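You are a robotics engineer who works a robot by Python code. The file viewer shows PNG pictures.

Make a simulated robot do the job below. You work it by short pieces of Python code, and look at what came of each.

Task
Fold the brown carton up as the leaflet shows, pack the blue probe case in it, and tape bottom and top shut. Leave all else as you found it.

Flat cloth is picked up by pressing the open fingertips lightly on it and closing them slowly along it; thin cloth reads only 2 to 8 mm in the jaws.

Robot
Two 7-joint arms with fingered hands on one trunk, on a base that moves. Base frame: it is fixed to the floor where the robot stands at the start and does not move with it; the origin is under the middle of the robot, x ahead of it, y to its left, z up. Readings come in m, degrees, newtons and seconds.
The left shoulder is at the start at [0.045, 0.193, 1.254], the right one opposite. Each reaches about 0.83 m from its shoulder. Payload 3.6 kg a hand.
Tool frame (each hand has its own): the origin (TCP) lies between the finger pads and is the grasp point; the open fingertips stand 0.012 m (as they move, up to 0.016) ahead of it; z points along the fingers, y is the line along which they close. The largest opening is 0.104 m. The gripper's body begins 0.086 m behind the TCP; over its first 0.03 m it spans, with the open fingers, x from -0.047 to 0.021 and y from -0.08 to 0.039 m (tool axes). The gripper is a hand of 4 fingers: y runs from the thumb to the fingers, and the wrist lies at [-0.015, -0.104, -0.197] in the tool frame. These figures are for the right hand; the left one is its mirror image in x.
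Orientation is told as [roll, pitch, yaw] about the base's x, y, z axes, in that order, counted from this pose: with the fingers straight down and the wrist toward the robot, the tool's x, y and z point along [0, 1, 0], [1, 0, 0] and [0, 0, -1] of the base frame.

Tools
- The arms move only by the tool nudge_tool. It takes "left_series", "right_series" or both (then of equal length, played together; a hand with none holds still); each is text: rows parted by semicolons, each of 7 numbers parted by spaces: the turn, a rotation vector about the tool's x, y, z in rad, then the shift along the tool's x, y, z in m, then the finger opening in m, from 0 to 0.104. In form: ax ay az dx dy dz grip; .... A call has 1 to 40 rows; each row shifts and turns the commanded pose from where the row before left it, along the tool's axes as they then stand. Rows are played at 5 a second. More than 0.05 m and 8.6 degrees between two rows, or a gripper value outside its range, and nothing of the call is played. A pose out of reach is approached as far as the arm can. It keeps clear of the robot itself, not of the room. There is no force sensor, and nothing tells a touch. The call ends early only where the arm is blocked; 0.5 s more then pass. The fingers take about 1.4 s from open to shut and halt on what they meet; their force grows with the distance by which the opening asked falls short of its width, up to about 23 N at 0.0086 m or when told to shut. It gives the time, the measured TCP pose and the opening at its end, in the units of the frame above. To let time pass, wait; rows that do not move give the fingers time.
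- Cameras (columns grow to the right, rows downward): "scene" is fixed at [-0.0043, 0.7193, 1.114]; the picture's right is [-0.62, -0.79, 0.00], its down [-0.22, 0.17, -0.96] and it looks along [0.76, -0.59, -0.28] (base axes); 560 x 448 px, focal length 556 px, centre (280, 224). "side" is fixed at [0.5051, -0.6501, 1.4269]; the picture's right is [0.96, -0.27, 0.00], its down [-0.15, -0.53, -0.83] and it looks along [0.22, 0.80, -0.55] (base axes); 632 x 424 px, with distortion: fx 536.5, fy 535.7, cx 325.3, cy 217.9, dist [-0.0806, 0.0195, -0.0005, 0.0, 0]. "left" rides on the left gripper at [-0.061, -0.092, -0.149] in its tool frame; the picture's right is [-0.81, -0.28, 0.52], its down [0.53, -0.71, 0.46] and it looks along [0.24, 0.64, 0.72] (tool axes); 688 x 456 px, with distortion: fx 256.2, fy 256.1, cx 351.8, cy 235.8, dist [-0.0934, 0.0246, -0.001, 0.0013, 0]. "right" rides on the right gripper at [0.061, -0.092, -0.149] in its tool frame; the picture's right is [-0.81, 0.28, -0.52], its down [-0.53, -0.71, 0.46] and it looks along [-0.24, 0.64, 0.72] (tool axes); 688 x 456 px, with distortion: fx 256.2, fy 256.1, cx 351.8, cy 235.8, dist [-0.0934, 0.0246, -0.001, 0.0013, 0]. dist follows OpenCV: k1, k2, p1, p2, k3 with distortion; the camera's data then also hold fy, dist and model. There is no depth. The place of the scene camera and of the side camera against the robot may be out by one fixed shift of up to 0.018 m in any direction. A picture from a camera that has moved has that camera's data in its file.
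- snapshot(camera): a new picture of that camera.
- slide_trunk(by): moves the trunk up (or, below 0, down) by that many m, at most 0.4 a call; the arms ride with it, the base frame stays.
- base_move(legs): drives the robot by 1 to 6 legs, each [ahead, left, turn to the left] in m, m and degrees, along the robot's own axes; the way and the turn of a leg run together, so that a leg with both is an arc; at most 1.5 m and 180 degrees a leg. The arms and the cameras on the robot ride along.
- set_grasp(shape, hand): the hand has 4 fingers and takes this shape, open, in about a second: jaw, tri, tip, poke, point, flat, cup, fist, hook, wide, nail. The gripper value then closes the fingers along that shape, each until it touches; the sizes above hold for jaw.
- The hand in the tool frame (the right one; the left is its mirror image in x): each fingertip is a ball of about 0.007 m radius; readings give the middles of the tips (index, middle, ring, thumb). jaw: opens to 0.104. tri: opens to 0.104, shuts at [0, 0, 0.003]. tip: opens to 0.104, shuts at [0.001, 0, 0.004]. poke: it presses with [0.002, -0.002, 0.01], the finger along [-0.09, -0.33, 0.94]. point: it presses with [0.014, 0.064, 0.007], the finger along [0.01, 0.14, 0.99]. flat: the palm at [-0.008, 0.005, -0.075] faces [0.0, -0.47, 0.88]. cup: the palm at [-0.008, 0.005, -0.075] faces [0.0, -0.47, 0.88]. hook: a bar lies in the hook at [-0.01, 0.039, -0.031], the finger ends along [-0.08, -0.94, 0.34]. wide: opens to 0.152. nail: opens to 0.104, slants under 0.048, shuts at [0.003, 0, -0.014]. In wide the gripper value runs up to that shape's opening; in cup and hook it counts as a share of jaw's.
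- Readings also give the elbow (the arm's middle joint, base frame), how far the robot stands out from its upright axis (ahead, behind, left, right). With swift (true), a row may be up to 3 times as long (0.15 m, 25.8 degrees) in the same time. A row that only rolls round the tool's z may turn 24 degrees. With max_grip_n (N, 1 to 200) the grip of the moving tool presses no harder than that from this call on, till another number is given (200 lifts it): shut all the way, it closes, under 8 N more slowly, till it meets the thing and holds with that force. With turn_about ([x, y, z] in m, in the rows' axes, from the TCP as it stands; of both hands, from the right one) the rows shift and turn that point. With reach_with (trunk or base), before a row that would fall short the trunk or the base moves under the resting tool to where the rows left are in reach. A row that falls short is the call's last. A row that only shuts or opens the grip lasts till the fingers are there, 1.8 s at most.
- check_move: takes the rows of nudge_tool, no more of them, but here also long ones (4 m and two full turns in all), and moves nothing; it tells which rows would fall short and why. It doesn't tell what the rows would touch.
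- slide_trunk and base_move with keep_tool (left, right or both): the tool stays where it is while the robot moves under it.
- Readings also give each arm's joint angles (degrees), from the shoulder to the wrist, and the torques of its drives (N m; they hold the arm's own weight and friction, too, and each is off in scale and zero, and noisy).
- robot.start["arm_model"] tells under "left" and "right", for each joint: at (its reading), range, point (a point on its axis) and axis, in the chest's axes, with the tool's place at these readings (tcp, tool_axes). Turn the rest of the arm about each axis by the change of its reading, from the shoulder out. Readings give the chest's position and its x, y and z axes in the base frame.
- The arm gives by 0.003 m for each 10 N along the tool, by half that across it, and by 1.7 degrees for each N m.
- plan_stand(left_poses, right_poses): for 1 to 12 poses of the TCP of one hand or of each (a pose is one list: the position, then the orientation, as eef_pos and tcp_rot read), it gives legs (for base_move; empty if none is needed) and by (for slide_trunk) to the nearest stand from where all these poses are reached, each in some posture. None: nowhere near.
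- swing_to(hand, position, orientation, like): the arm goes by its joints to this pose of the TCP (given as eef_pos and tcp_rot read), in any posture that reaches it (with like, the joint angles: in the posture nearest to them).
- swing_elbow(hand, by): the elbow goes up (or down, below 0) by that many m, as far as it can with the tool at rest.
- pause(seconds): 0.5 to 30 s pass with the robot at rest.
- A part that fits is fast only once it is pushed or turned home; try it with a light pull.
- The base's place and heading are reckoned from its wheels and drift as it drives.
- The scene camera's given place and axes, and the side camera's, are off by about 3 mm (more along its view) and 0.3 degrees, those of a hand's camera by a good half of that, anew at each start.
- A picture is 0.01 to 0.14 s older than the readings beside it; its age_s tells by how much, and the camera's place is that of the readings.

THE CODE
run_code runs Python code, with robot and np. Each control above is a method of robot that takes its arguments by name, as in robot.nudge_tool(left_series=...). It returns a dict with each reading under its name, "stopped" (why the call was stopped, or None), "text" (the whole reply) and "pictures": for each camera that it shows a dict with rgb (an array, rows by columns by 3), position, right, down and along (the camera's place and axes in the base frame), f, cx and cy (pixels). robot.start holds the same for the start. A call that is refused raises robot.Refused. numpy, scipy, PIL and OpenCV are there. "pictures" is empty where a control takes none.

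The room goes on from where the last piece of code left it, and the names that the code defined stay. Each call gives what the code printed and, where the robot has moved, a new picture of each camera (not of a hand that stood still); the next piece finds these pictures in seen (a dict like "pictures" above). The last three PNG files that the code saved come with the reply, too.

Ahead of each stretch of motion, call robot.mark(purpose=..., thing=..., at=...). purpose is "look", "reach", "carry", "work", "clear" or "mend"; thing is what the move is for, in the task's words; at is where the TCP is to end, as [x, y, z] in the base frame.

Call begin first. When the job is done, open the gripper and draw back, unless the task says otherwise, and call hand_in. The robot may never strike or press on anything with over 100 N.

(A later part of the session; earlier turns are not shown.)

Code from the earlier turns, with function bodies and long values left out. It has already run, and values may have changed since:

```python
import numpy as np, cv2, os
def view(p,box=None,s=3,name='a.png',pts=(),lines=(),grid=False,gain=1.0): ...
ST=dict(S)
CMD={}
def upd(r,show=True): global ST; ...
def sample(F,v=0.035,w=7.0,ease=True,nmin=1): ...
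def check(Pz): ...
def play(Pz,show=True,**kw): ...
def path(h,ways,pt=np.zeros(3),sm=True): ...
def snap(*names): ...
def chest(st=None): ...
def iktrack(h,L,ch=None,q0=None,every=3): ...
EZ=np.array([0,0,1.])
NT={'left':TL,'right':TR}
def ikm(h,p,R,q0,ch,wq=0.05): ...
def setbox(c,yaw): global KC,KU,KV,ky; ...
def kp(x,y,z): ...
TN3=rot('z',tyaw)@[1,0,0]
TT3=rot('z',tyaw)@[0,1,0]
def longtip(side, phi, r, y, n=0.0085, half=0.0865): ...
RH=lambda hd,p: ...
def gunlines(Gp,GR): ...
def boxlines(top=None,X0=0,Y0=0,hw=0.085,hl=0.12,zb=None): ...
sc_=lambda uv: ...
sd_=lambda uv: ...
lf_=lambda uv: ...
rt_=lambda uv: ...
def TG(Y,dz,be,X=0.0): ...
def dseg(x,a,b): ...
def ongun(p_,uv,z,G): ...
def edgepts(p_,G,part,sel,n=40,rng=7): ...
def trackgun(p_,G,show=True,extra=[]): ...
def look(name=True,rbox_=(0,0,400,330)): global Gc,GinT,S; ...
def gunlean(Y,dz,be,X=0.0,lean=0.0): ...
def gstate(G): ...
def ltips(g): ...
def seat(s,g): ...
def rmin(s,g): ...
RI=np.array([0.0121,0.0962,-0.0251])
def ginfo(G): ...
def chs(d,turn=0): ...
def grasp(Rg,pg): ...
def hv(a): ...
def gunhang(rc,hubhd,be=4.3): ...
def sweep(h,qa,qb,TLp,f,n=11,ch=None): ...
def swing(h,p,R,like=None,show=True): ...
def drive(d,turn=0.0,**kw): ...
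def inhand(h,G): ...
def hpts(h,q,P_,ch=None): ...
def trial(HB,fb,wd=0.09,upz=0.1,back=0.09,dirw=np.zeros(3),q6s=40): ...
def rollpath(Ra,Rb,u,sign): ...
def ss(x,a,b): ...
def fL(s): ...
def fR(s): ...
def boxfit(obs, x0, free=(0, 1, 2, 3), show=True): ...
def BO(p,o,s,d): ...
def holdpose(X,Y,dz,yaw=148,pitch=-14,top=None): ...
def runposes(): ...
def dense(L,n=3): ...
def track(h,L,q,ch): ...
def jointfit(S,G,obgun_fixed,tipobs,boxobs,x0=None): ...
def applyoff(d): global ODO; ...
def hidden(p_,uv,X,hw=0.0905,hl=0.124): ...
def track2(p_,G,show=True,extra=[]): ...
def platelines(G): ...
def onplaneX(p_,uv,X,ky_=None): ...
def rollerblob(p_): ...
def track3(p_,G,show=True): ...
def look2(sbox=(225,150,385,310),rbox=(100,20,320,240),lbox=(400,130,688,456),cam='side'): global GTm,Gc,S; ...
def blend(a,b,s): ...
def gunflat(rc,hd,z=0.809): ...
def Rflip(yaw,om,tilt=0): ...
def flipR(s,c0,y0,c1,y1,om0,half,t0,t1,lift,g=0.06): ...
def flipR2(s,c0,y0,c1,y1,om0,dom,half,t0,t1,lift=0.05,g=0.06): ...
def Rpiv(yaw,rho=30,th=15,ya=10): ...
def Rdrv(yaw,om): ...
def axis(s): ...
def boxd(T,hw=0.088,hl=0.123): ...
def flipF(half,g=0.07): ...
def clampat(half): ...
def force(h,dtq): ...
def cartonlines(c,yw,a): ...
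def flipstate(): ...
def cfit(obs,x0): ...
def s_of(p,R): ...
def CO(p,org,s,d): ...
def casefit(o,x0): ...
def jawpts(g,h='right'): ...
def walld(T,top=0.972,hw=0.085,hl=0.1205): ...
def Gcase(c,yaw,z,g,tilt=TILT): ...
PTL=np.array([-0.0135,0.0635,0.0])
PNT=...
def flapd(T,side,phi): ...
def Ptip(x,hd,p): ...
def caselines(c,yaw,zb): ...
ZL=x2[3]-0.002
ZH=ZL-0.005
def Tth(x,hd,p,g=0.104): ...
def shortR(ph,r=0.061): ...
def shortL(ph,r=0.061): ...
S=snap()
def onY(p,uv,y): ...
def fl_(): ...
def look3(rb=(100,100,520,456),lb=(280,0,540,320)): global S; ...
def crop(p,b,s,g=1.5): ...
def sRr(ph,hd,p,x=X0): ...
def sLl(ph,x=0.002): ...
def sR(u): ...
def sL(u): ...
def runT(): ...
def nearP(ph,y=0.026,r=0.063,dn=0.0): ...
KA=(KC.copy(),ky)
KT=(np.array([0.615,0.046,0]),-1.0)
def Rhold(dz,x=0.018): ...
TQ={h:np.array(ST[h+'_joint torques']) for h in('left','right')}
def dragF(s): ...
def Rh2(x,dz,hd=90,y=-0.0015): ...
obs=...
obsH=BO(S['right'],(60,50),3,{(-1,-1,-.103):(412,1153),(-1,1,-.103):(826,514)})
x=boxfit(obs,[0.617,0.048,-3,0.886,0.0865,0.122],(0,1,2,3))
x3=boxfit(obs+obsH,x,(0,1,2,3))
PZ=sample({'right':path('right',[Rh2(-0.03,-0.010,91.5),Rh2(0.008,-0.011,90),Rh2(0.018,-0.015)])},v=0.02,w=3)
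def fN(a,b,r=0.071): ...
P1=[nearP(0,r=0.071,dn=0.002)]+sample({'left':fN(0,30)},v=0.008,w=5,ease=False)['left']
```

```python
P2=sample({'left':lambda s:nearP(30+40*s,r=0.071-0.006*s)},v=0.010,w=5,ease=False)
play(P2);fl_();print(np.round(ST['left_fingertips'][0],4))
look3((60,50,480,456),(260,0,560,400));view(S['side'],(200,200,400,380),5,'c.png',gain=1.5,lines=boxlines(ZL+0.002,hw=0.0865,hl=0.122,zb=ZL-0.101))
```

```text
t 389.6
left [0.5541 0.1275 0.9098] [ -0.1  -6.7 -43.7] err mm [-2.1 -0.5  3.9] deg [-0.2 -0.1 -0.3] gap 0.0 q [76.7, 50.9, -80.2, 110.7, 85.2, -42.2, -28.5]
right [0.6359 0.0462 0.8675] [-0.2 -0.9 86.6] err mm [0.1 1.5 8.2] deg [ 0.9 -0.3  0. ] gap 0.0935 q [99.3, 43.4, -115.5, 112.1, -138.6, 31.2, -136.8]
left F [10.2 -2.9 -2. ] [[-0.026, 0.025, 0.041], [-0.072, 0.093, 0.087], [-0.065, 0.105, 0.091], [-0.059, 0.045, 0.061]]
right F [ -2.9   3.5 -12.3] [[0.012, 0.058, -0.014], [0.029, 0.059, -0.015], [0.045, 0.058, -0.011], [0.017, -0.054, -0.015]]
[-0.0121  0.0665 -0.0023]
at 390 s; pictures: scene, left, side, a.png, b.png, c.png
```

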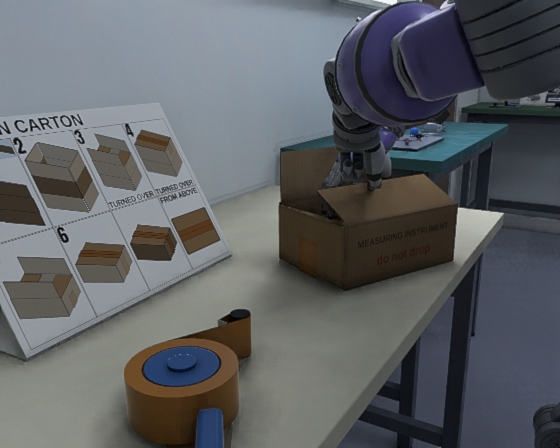

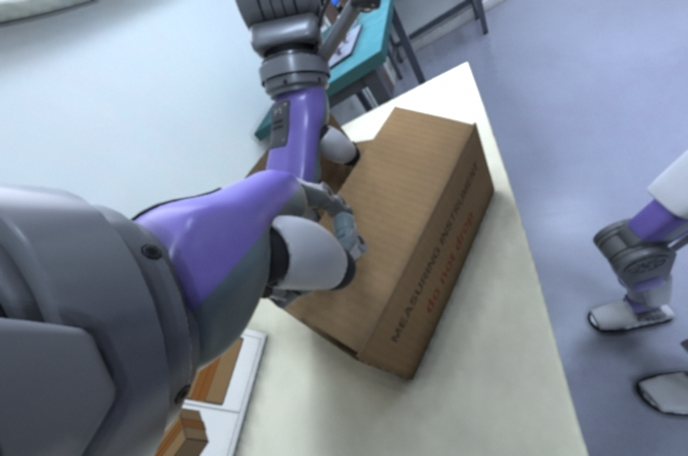

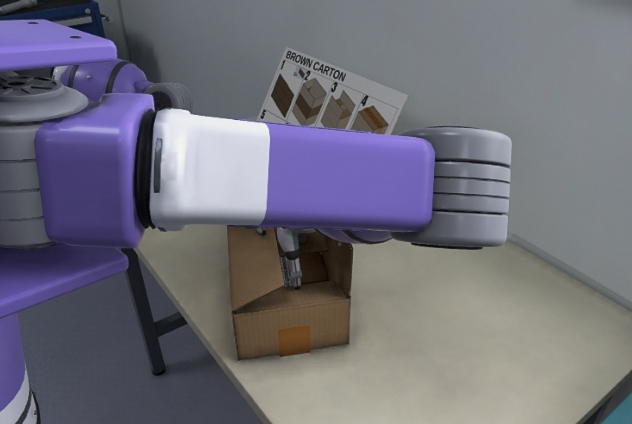

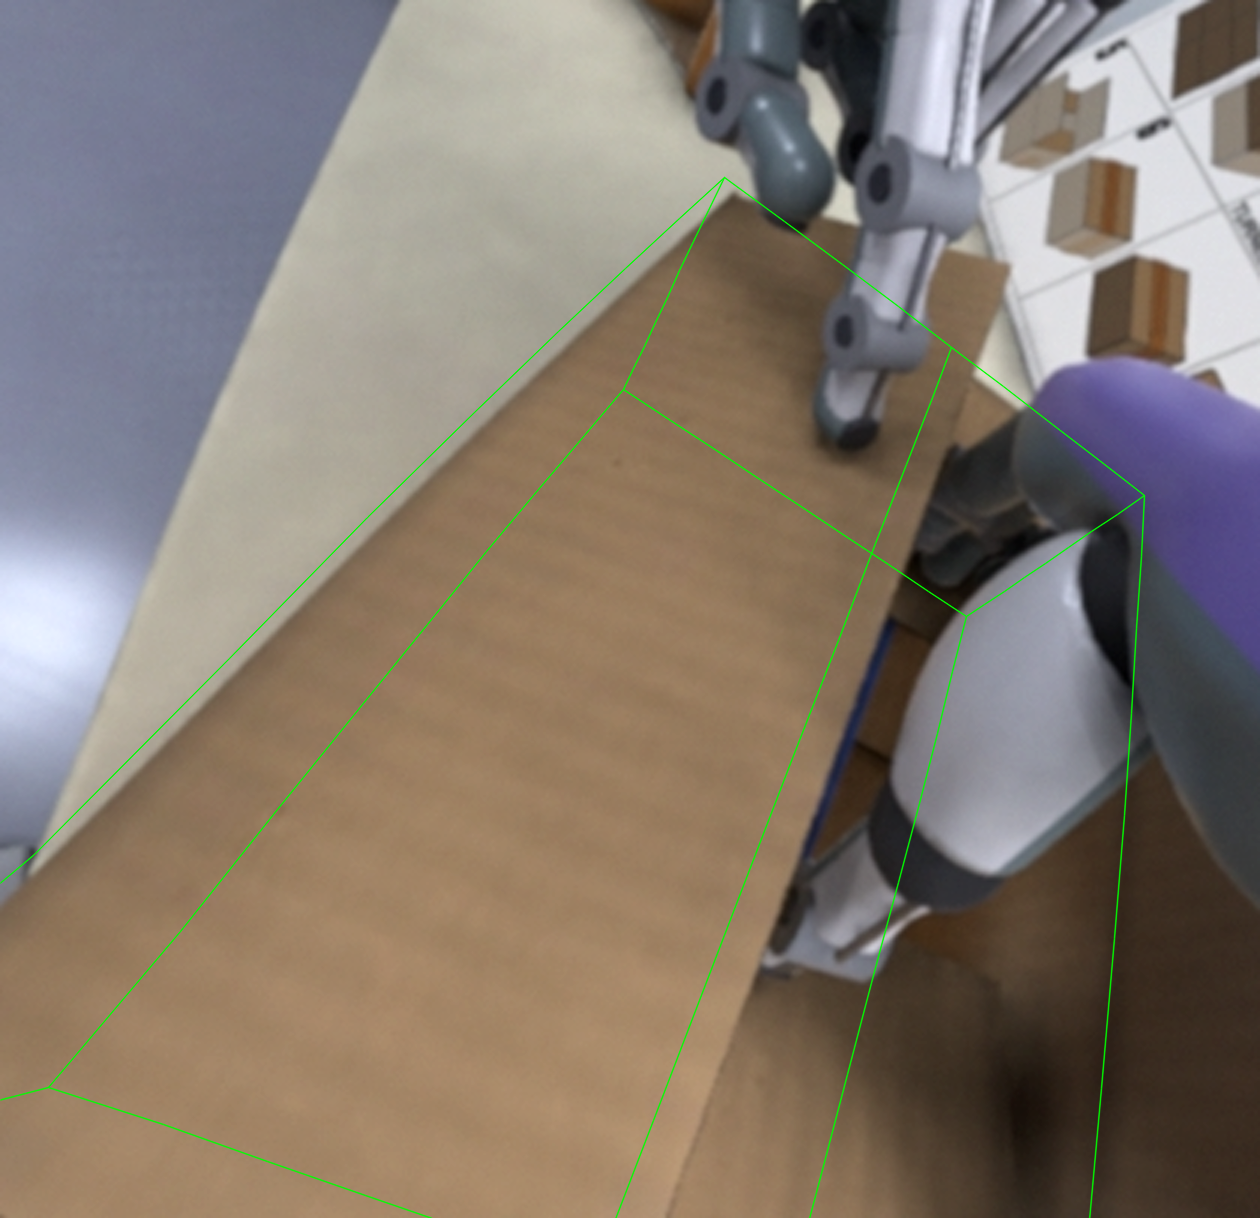

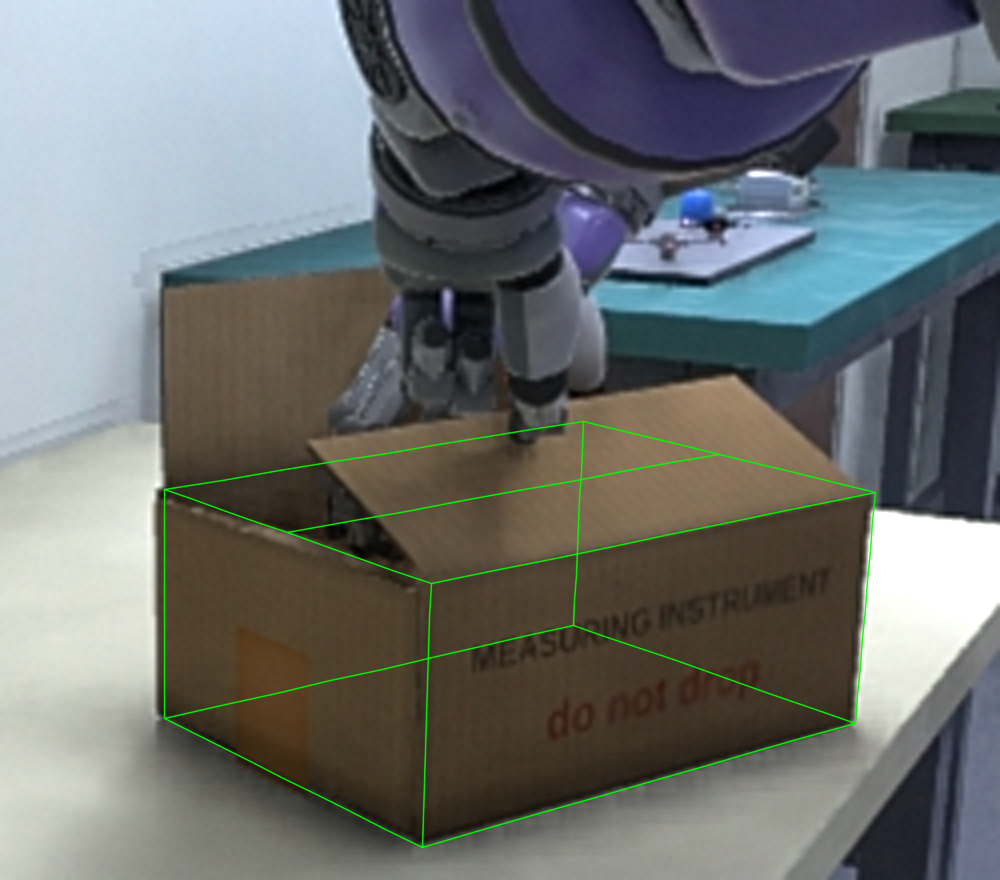

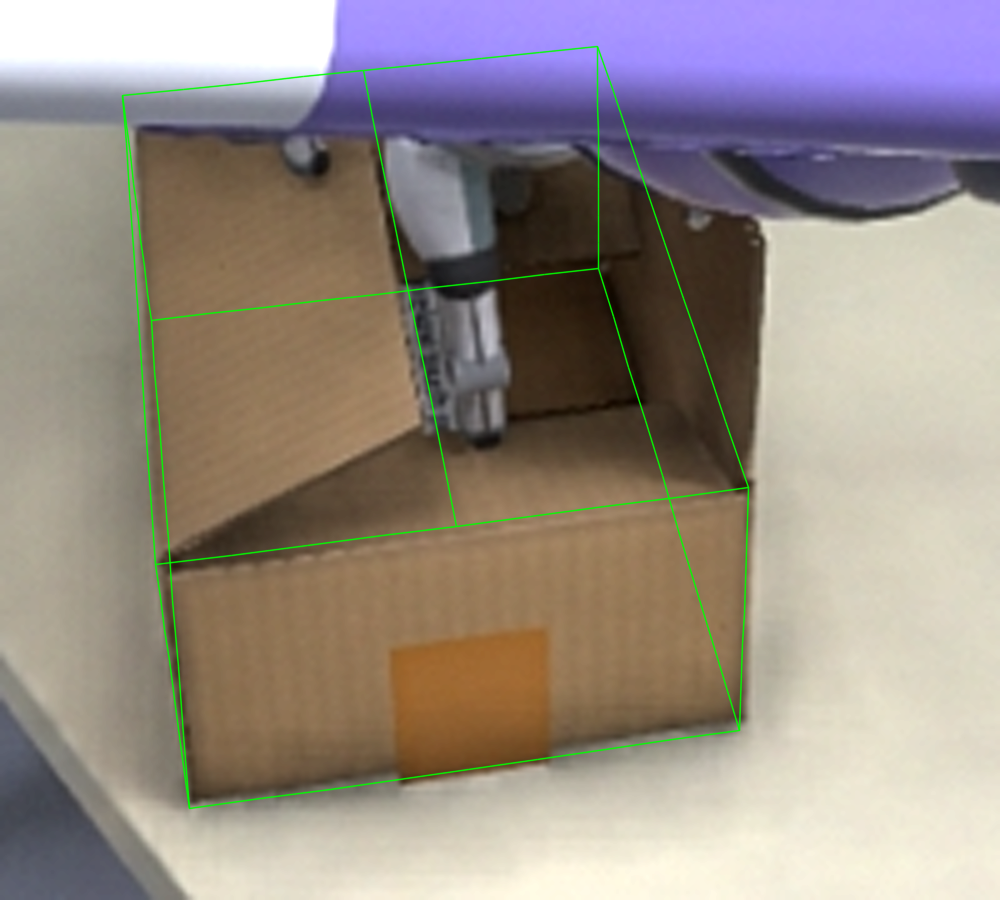

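```python
setbox(kp(0.001,0,0)[:2],ky)
FLT=np.array([RI,NT['right'],[-0.036,0.1,-0.023],[0.042,0.045,-0.03],[0.03,0.0,-0.055],[0.012,0.06,-0.05],[-0.04,0.06,-0.05],[0.014,0.02,-0.085],[-0.04,0.02,-0.085],[0.014,-0.06,-0.10],[-0.04,-0.06,-0.10],[0.061,-0.104,-0.142],[0.072,-0.085,-0.142],[-0.015,-0.104,-0.197]])
def farP(ph,y=0.026,r=0.068,dn=0.0):
    R=RH(135+11*ph/90,0-14*ph/90);n=0.0085+0.008*np.cos(np.radians(ph))+dn
    return (longtip(1,ph,r,y,n,0.085)-EZ*0.0015-R@NT['right'],R,0.104)
ex=(kp(0.045,-0.025,1.025),RH(97,-6),0.104)
fr=path('right',[Rh2(0.024,-0.010),Rh2(0.026,0.03),Rh2(0.028,0.085,91),ex])
lend=nearP(90,r=0.058,dn=-0.007)
fl=path('left',[nearP(78,r=0.062),nearP(86,r=0.059),lend],pt=PTL)
PX=sample({'right':fr,'left':lambda s:fl(ss(s,0.0,0.7))},v=0.022,w=6)
for (p,R,g),(pl,Rl,_) in zip(PX['right'],PX['left']):
    T=p+jawpts(g)@R.T;TL=pl+PNT@Rl.T;print(flapd(T,'f',0)[0],round(np.linalg.norm(T[:,None]-TL[None],axis=2).min(),3),end=' | ')
check(PX);qx=iktrack('right',PX['right'],every=20)
TL=lend[0]+PNT@lend[1].T
for e_ in [(0.135,0.0,1.01,135,0),(0.15,-0.03,1.03,132,0),(0.17,-0.06,1.02,130,0)]:
    R=RH(e_[3],e_[4]);p=kp(*e_[:3])-R@NT['right'];qe,er,_=ikm('right',p,R,np.array([80,45,-85,75,-75,60,100.]),chest(),wq=0.05)
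    m=[]
    for s in np.linspace(0,1,31):
        T,pts,(pp,RR)=hpts('right',qx*(1-s)+qe*s,FLT);m.append([flapd(T,'f',0)[0],np.linalg.norm(T[:,None]-TL[None],axis=2).min(),T[:,2].min(),-(T@TN3).max()])
    print(e_,np.round(qe),round(er,1),np.round(np.min(m,0),3),np.argmin(m,0))
```

```text
0.015 0.046 | 0.012 0.054 | 0.011 0.05 | 0.014 0.048 | 0.017 0.047 | 0.021 0.056 | 0.03 0.067 | 0.045 0.084 | 0.049 0.093 | 9 rows; check: every row is in reach
left fingertips at the last pose, as now bent (base frame): [[0.591, 0.074, 0.885], [0.555, 0.141, 0.941], [0.564, 0.153, 0.946], [0.564, 0.094, 0.911]]
right fingertips at the last pose, as now bent (base frame): [[0.653, 0.077, 1.029], [0.67, 0.079, 1.028], [0.686, 0.08, 1.032], [0.665, -0.034, 1.019]]
right 0 [ 101.   43. -117.  111. -135.   30. -139.] err 0.0 elbow [ 0.7  -0.31  1.21] wrist [ 0.65 -0.06  1.07]
right 8 [ 132.   54. -127.  121.  -93.   25. -172.] err 0.1 elbow [ 0.69 -0.37  1.32] wrist [ 0.68 -0.1   1.21]
(0.135, 0.0, 1.01, 135, 0) [ 95.  47. -77.  67. -63.  81.  98.] 0.0 [ 0.03   0.099  0.955 -0.803] [25  0 17 18]
(0.15, -0.03, 1.03, 132, 0) [ 96.  53. -76.  70. -62.  83. 100.] 0.0 [ 0.042  0.099  0.963 -0.797] [21  0 17 17]
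(0.17, -0.06, 1.02, 130, 0) [ 94.  56. -76.  68. -62.  83.  97.] 0.0 [ 0.054  0.099  0.957 -0.801] [21  0 17 17]
at 392 s; pictures: scene, side
```

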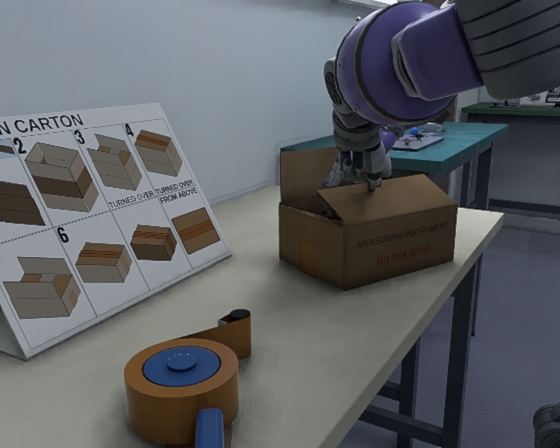

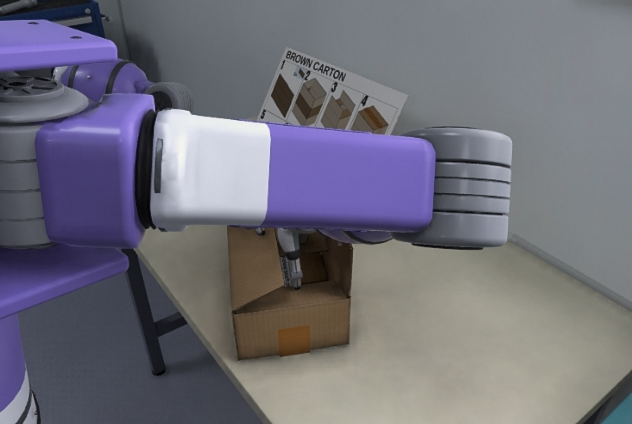

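```python
ex=(kp(0.06,-0.035,1.04),RH(80,-3),0.104)
fr=path('right',[Rh2(0.024,-0.010),Rh2(0.026,0.03),Rh2(0.027,0.092,88),ex])
PX=sample({'right':fr,'left':lambda s:fl(ss(s,0.0,0.7))},v=0.022,w=6)
print([flapd(p+jawpts(g)@R.T,'f',0)[0] for p,R,g in PX['right']])
r=check(PX)
if 'every row is in reach' in r['text']:
    robot.mark(purpose='work',thing='near long top flap',at=[float(v) for v in lend[0]])
    play(PX);fl_();print(np.round(ST['left_fingertips'][0],4))
    look3((60,50,480,456),(260,0,560,400));view(S['side'],(200,200,400,380),5,'c.png',gain=1.5,lines=boxlines(ZL+0.002,hw=0.0865,hl=0.122,zb=ZL-0.101))
```

```text
[0.015, 0.012, 0.011, 0.013, 0.016, 0.016, 0.022, 0.037, 0.052, 0.061]
10 rows; check: every row is in reach
left fingertips at the last pose, as now bent (base frame): [[0.59, 0.074, 0.886], [0.555, 0.141, 0.941], [0.564, 0.153, 0.946], [0.564, 0.094, 0.911]]
right fingertips at the last pose, as now bent (base frame): [[0.684, 0.066, 1.041], [0.701, 0.063, 1.04], [0.717, 0.059, 1.044], [0.663, -0.044, 1.036]]
t 396.1
left [0.5583 0.1264 0.8864] [  0.   -2.8 -43.6] err mm [ 1.5 -1.8  4.3] deg [-0.6 -0.6 -0.2] gap 0.0963 q [76.9, 47.6, -82.0, 108.1, 80.4, -44.3, -24.9]
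right [0.6761 0.0073 1.0411] [ 0.  -3.  76.8] err mm [-0.6 -1.4  1.1] deg [-0.   0.   0.2] gap 0.0992 q [127.1, 58.3, -115.6, 126.9, -112.2, 41.3, -142.6]
left F [ 4.7 -1.8 -4.3] [[-0.027, 0.024, 0.009], [-0.066, 0.09, 0.065], [-0.059, 0.102, 0.069], [-0.054, 0.042, 0.035]]
right F [-1.5 12.6 -4.6] [[0.064, 0.022, 0.162], [0.08, 0.02, 0.161], [0.096, 0.016, 0.165], [0.051, -0.094, 0.158]]
[-0.0144  0.0619  0.0012]
at 396 s; pictures: scene, right, left, side, a.png, b.png, c.png
```

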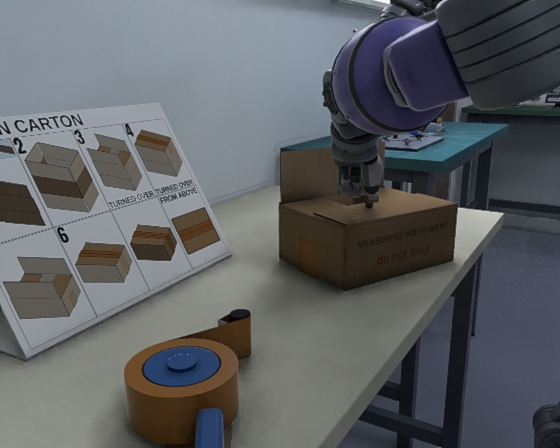

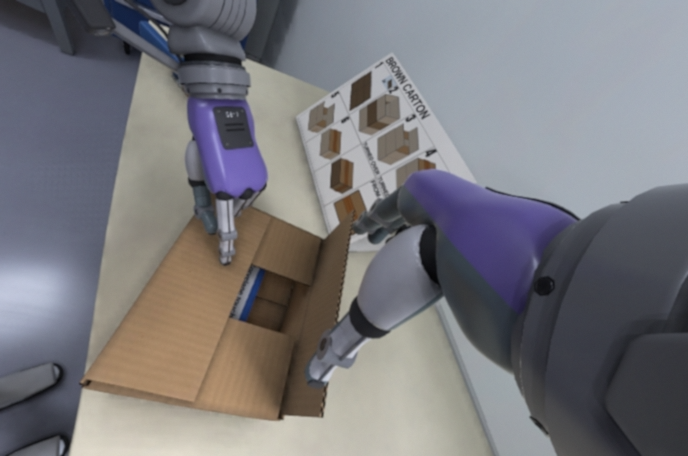

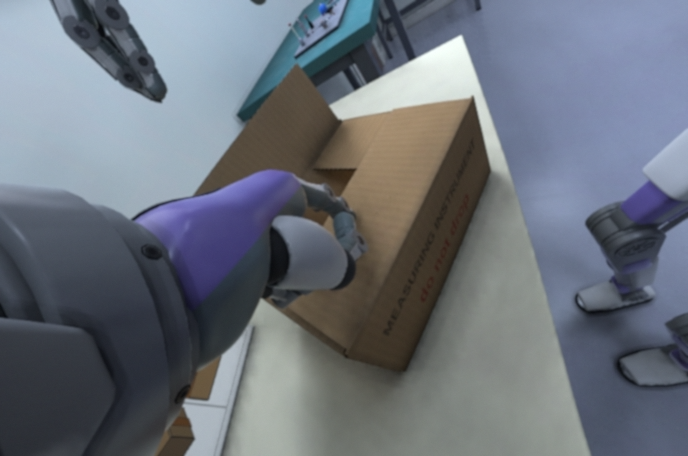

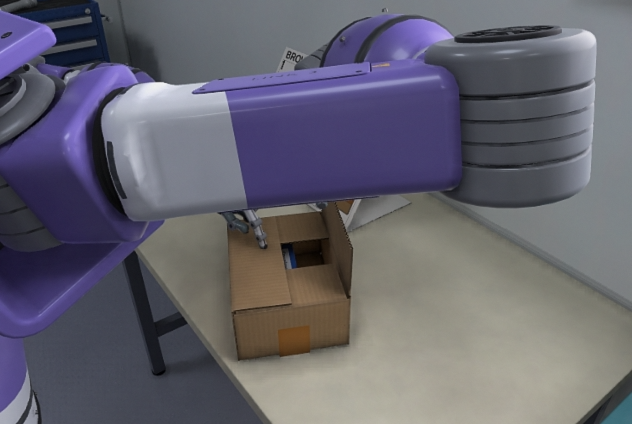

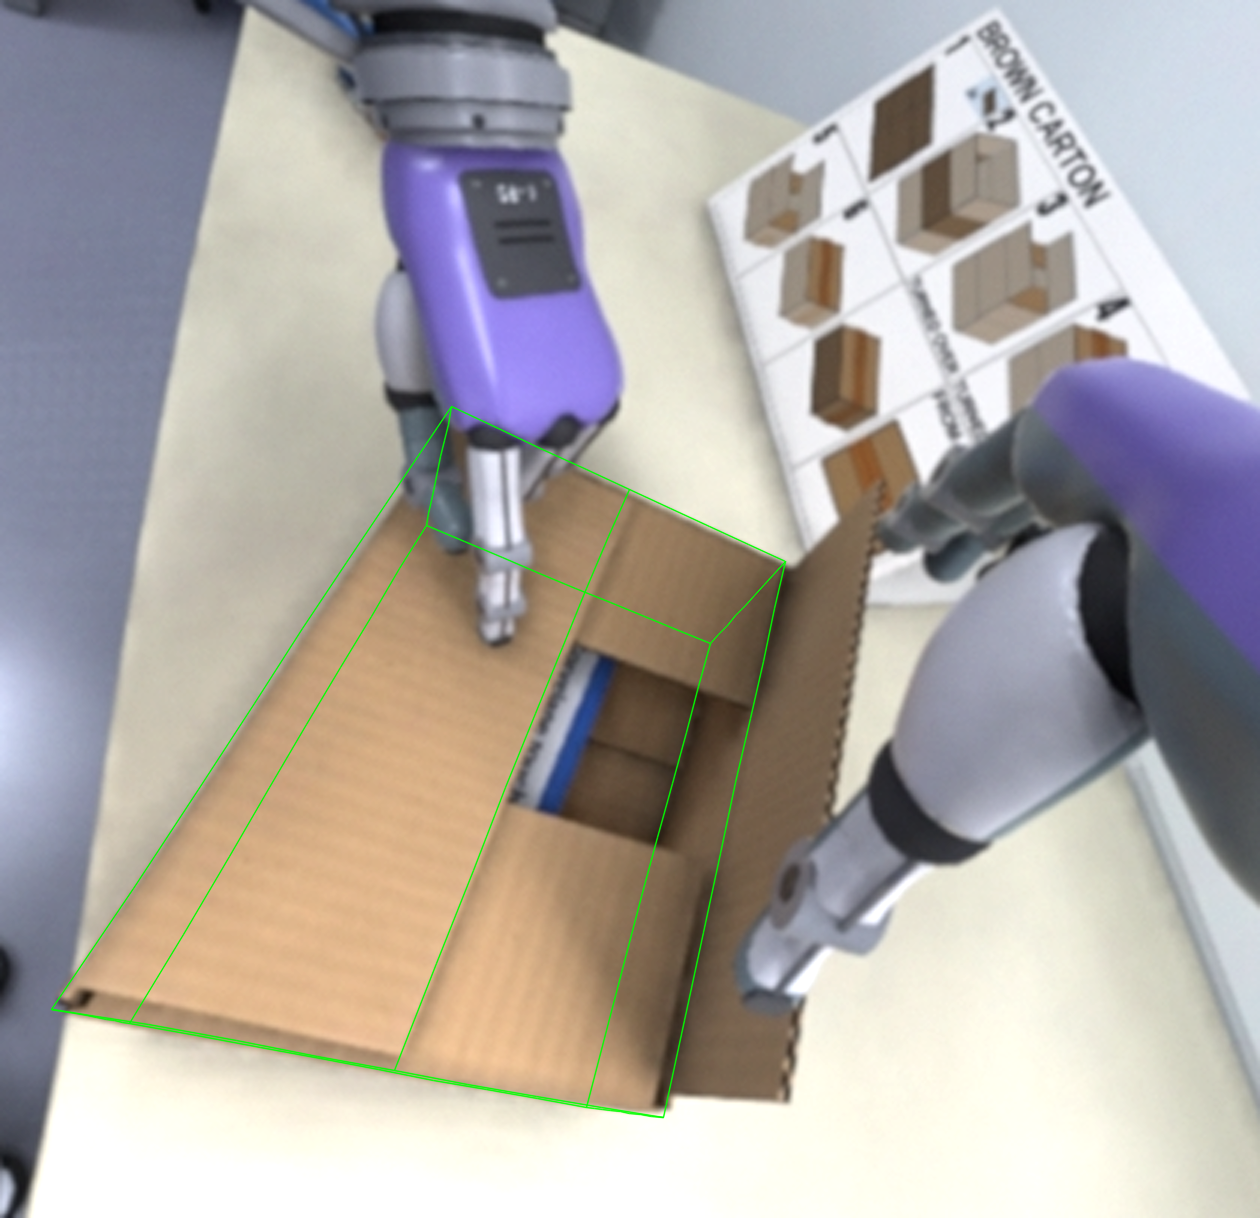

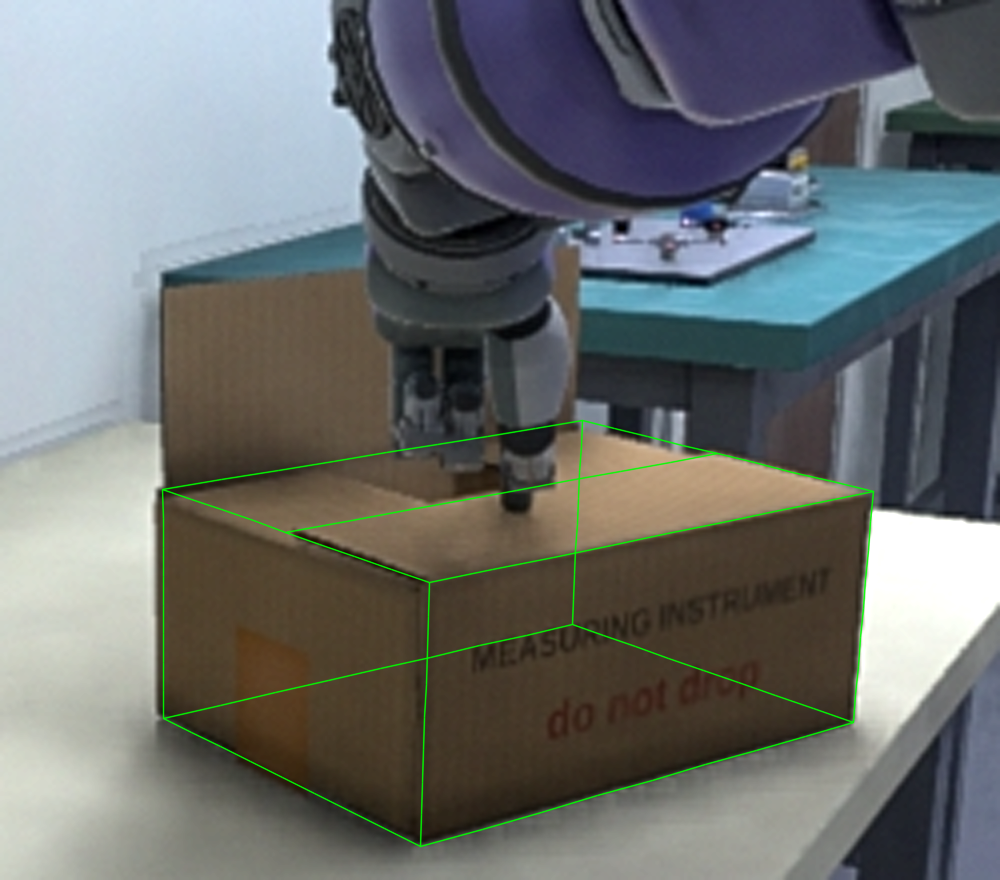

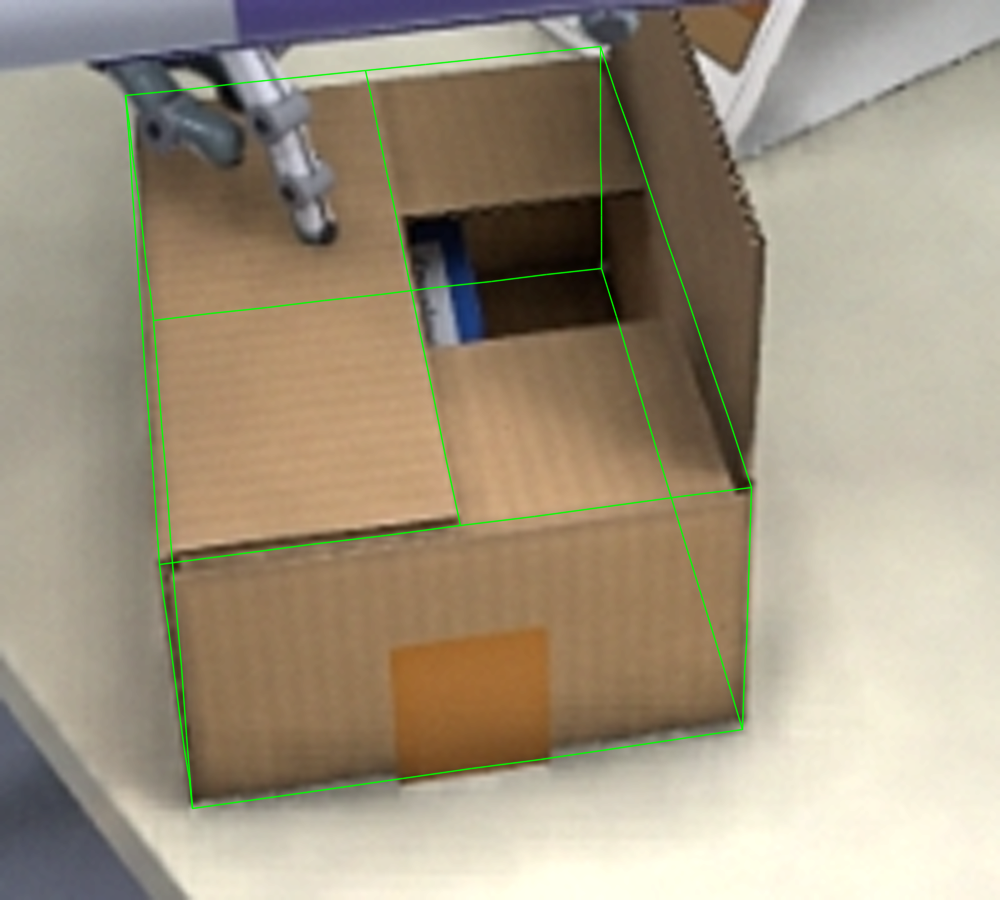

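```python
qx=np.array(ST['right_joint angles']);TL=CMD['left'][0]+PNT@CMD['left'][1].T
for e_ in [(0.135,0.0,1.01,135,0),(0.15,-0.03,1.02,132,0),(0.16,-0.04,1.0,132,0)]:
    R=RH(e_[3],e_[4]);p=kp(*e_[:3])-R@NT['right']
    for seed in([95,47,-80,68,-62,80,98.],[85,45,-60,68,105,-85,-85.]):
        qe,er,_=ikm('right',p,R,np.array(seed),chest(),wq=0.05);m=[]
        for s in np.linspace(0,1,31):
            T,pts,(pp,RR)=hpts('right',qx*(1-s)+qe*s,FLT);m.append([flapd(T,'f',0)[0],np.linalg.norm(T[:,None]-TL[None],axis=2).min(),T[:,2].min(),-(T@TN3).max(),-(T@TT3).max()])
        print(e_,np.round(qe),round(er,1),np.round(np.min(m,0),3),np.argmin(m,0))
print(np.array([0.777,0.216,0])@TT3)
```

```text
(0.135, 0.0, 1.01, 135, 0) [ 96.  48. -80.  68. -62.  80.  98.] 0.0 [ 0.031  0.133  0.957 -0.793  0.182] [25  0 18 17  0]
(0.135, 0.0, 1.01, 135, 0) [ 86.  45. -61.  68. 107. -88. -79.] 0.0 [ 0.053  0.133  0.971 -0.948  0.128] [30  0 26 18  6]
(0.15, -0.03, 1.02, 132, 0) [ 96.  53. -79.  71. -61.  81.  99.] 0.0 [ 0.041  0.133  0.96  -0.787  0.182] [24  0 17 17  0]
(0.15, -0.03, 1.02, 132, 0) [ 85.  51. -59.  71. 108. -88. -78.] 0.0 [ 0.07   0.133  0.978 -0.944  0.134] [30  0 26 18  5]
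(0.16, -0.04, 1.0, 132, 0) [ 94.  53. -79.  67. -61.  80.  95.] 0.0 [ 0.047  0.133  0.95  -0.793  0.182] [25  0 18 17  0]
(0.16, -0.04, 1.0, 132, 0) [ 83.  51. -59.  67. 108. -87. -82.] 0.0 [ 0.065  0.133  0.958 -0.951  0.136] [30  0 26 18  5]
-0.11457345957393751
at 396 s; pictures: none, as the robot has not moved
```

```python
R=RH(132,0);p=kp(0.15,-0.03,1.02)-R@NT['right']
robot.mark(purpose='reach',thing='far long top flap',at=[float(v) for v in farP(0,dn=0.012)[0]])
upd(robot.set_grasp(shape='flat',hand='right'),False);CMD['right']=(*CMD['right'][:2],0.104)
r=swing('right',p,R,like=[96,53,-79,71,-61,81,99]);print(r['stopped']);fl_();print(np.round(ST['right_fingertips'],4).tolist())
S=snap();view(S['side'],(200,150,450,380),4,'c.png',gain=1.5,lines=boxlines(ZL+0.002,hw=0.0865,hl=0.122,zb=ZL-0.101))
```

```text
t 401.9
left [0.5555 0.1274 0.886 ] [  0.   -2.5 -43.6] err mm [-1.3 -0.8  3.9] deg [-0.3 -0.4 -0.2] gap 0.0 q [76.7, 47.6, -82.1, 107.9, 80.6, -44.3, -25.3]
right [ 0.8243 -0.0818  1.0008] [ -0.3  -0.1 128.5] err mm [ 0.1 -0.7 -0.5] deg [ 0.3 -0.2 -0.1] gap 0.0961 q [95.5, 53.6, -78.6, 70.8, -61.1, 80.5, 98.9]
None
left F [ 5.7 -2.1 -3.8] [[-0.029, 0.025, 0.009], [-0.069, 0.09, 0.064], [-0.061, 0.102, 0.069], [-0.057, 0.043, 0.035]]
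right F [-3.7 -1.   6.5] [[0.14, -0.052, 0.147], [0.15, -0.03, 0.14], [0.172, -0.022, 0.146], [0.145, -0.103, 0.168]]
[[0.0111, 0.0967, -0.0255], [-0.011, 0.1058, -0.0187], [-0.0329, 0.0981, -0.0242], [0.0417, 0.0553, -0.0471]]
at 402 s; pictures: scene, right, left, side, c.png
```

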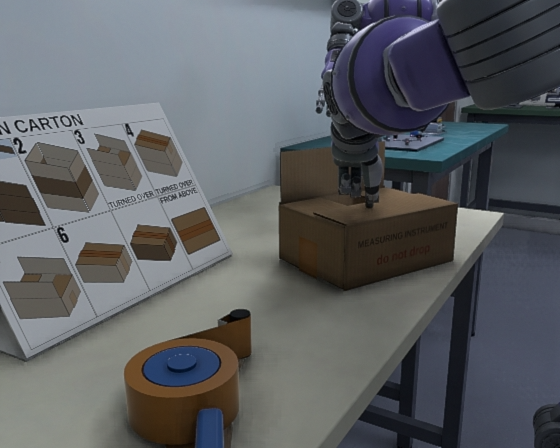

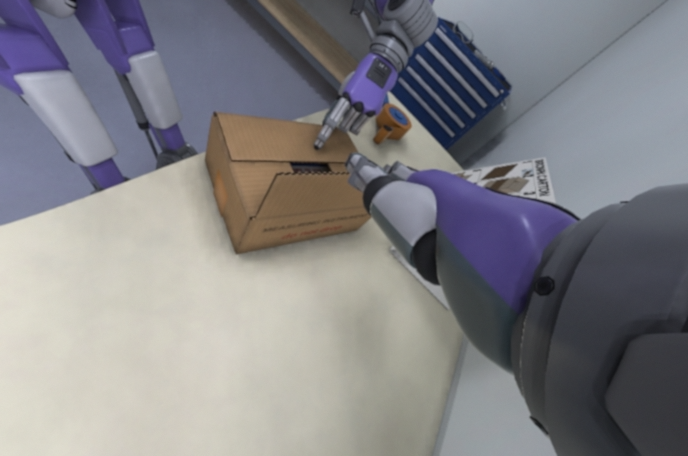

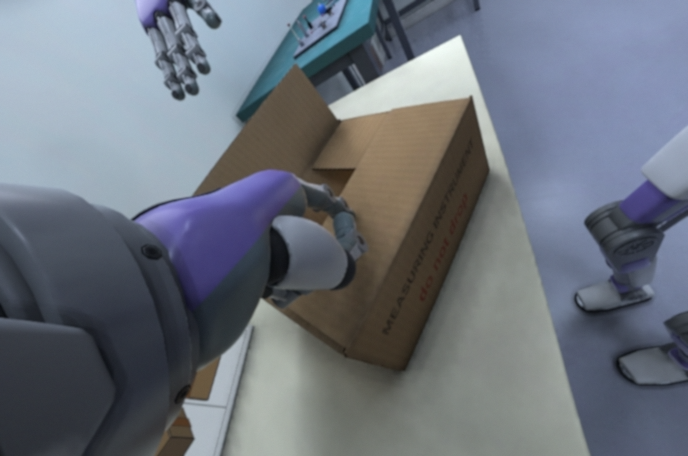

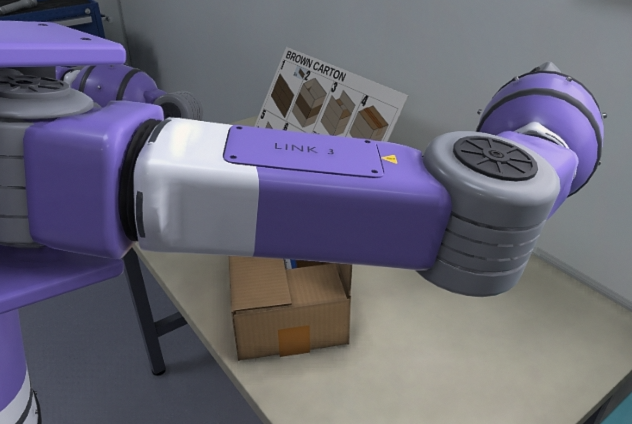

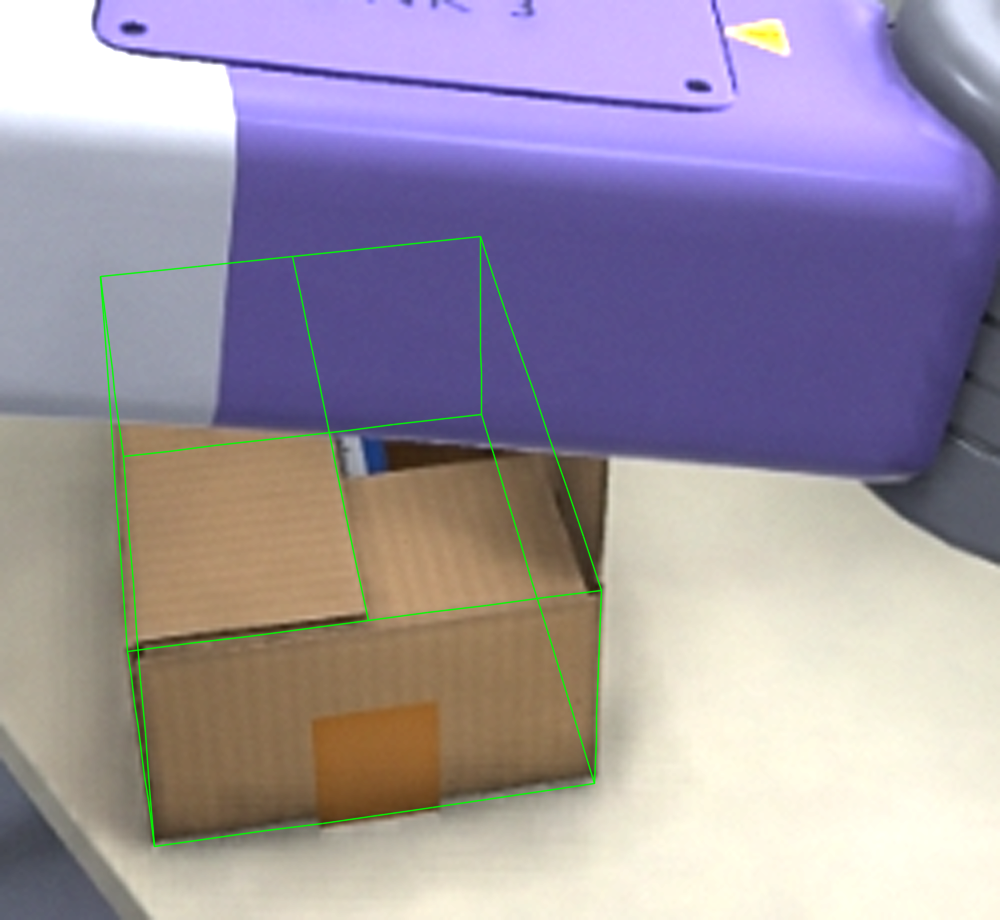

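```python
lhold=nearP(90,r=0.058,dn=-0.011)
fa=path('right',[(farP(0,y=0.012,dn=0.022)[0]+EZ*0.018,RH(134,0),0.104),farP(0,y=0.03,dn=0.008)],pt=NT['right'])
PA=sample({'right':fa,'left':path('left',[lhold])},v=0.022)
PB=sample({'right':lambda s:farP(35*s,y=0.03)},v=0.009,w=5,ease=False)['right'];PB=[farP(0,y=0.03,dn=0.001)]+PB
PC=sample({'right':lambda s:farP(35+55*s,y=0.03,r=0.068-0.004*s,dn=-0.004*s)},v=0.011,w=5,ease=False)['right']
r=check({'right':PA['right']+PB+PC});iktrack('right',PA['right']+PB+PC,every=5)
if 'every row is in reach' in r['text']:
    play(PA,show=False);TQ['right']=np.array(ST['right_joint torques']);fl_()
    robot.mark(purpose='work',thing='far long top flap',at=[float(v) for v in PC[-1][0]])
    play({'right':PB});fl_()
    look3((150,50,480,356),(220,0,560,400))
```

```text
20 rows; check: every row is in reach
right fingertips at the last pose, as now bent (base frame): [[0.637, 0.052, 0.891], [0.642, 0.076, 0.888], [0.662, 0.088, 0.891], [0.654, 0.001, 0.903]]
right 0 [ 95.  52. -79.  70. -61.  80.  99.] err 0.0 elbow [ 0.7  -0.36  1.21] wrist [ 0.9  -0.15  1.19]
right 5 [ 90.  44. -81.  68. -64.  73.  98.] err 0.0 elbow [ 0.7  -0.31  1.18] wrist [ 0.87 -0.08  1.13]
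right 10 [ 87.  45. -80.  74. -62.  70.  97.] err 0.0 elbow [ 0.7  -0.32  1.17] wrist [ 0.85 -0.08  1.11]
right 15 [ 81.  42. -79.  71. -58.  69.  89.] err 0.0 elbow [ 0.69 -0.31  1.14] wrist [ 0.83 -0.08  1.06]
right 19 [ 76.  36. -78.  60. -55.  73.  78.] err 0.0 elbow [ 0.68 -0.29  1.12] wrist [ 0.84 -0.07  1.01]
left F [  8.1  -2.5 -10.5] [[-0.028, 0.024, 0.011], [-0.068, 0.09, 0.063], [-0.06, 0.102, 0.067], [-0.055, 0.043, 0.034]]
right F [0. 0. 0.] [[0.1, 0.009, 0.079], [0.109, 0.031, 0.073], [0.13, 0.041, 0.078], [0.107, -0.042, 0.101]]
t 405.4
left [0.5573 0.1267 0.8851] [ -0.2  -3.4 -43.8] err mm [ 0.5 -1.5  7. ] deg [-1.1 -0.9 -0.4] gap 0.0962 q [76.2, 47.7, -81.9, 107.6, 81.4, -43.5, -26.5]
right [ 0.7478 -0.0067  0.9212] [  0.   -5.7 134.8] err mm [ 2.2 -0.6  2.7] deg [ 0.2  0.2 -1. ] gap 0.0 q [85.3, 45.3, -79.1, 74.5, -61.1, 69.6, 96.9]
left F [  8.7  -3.3 -10.4] [[-0.029, 0.025, 0.01], [-0.068, 0.091, 0.063], [-0.06, 0.102, 0.067], [-0.055, 0.043, 0.034]]
right F [-5.4 -1.  -1.8] [[0.052, 0.008, 0.079], [0.062, 0.031, 0.071], [0.083, 0.042, 0.076], [0.067, -0.044, 0.094]]
at 405 s; pictures: scene, right, left, side, a.png, b.png, c.png
```

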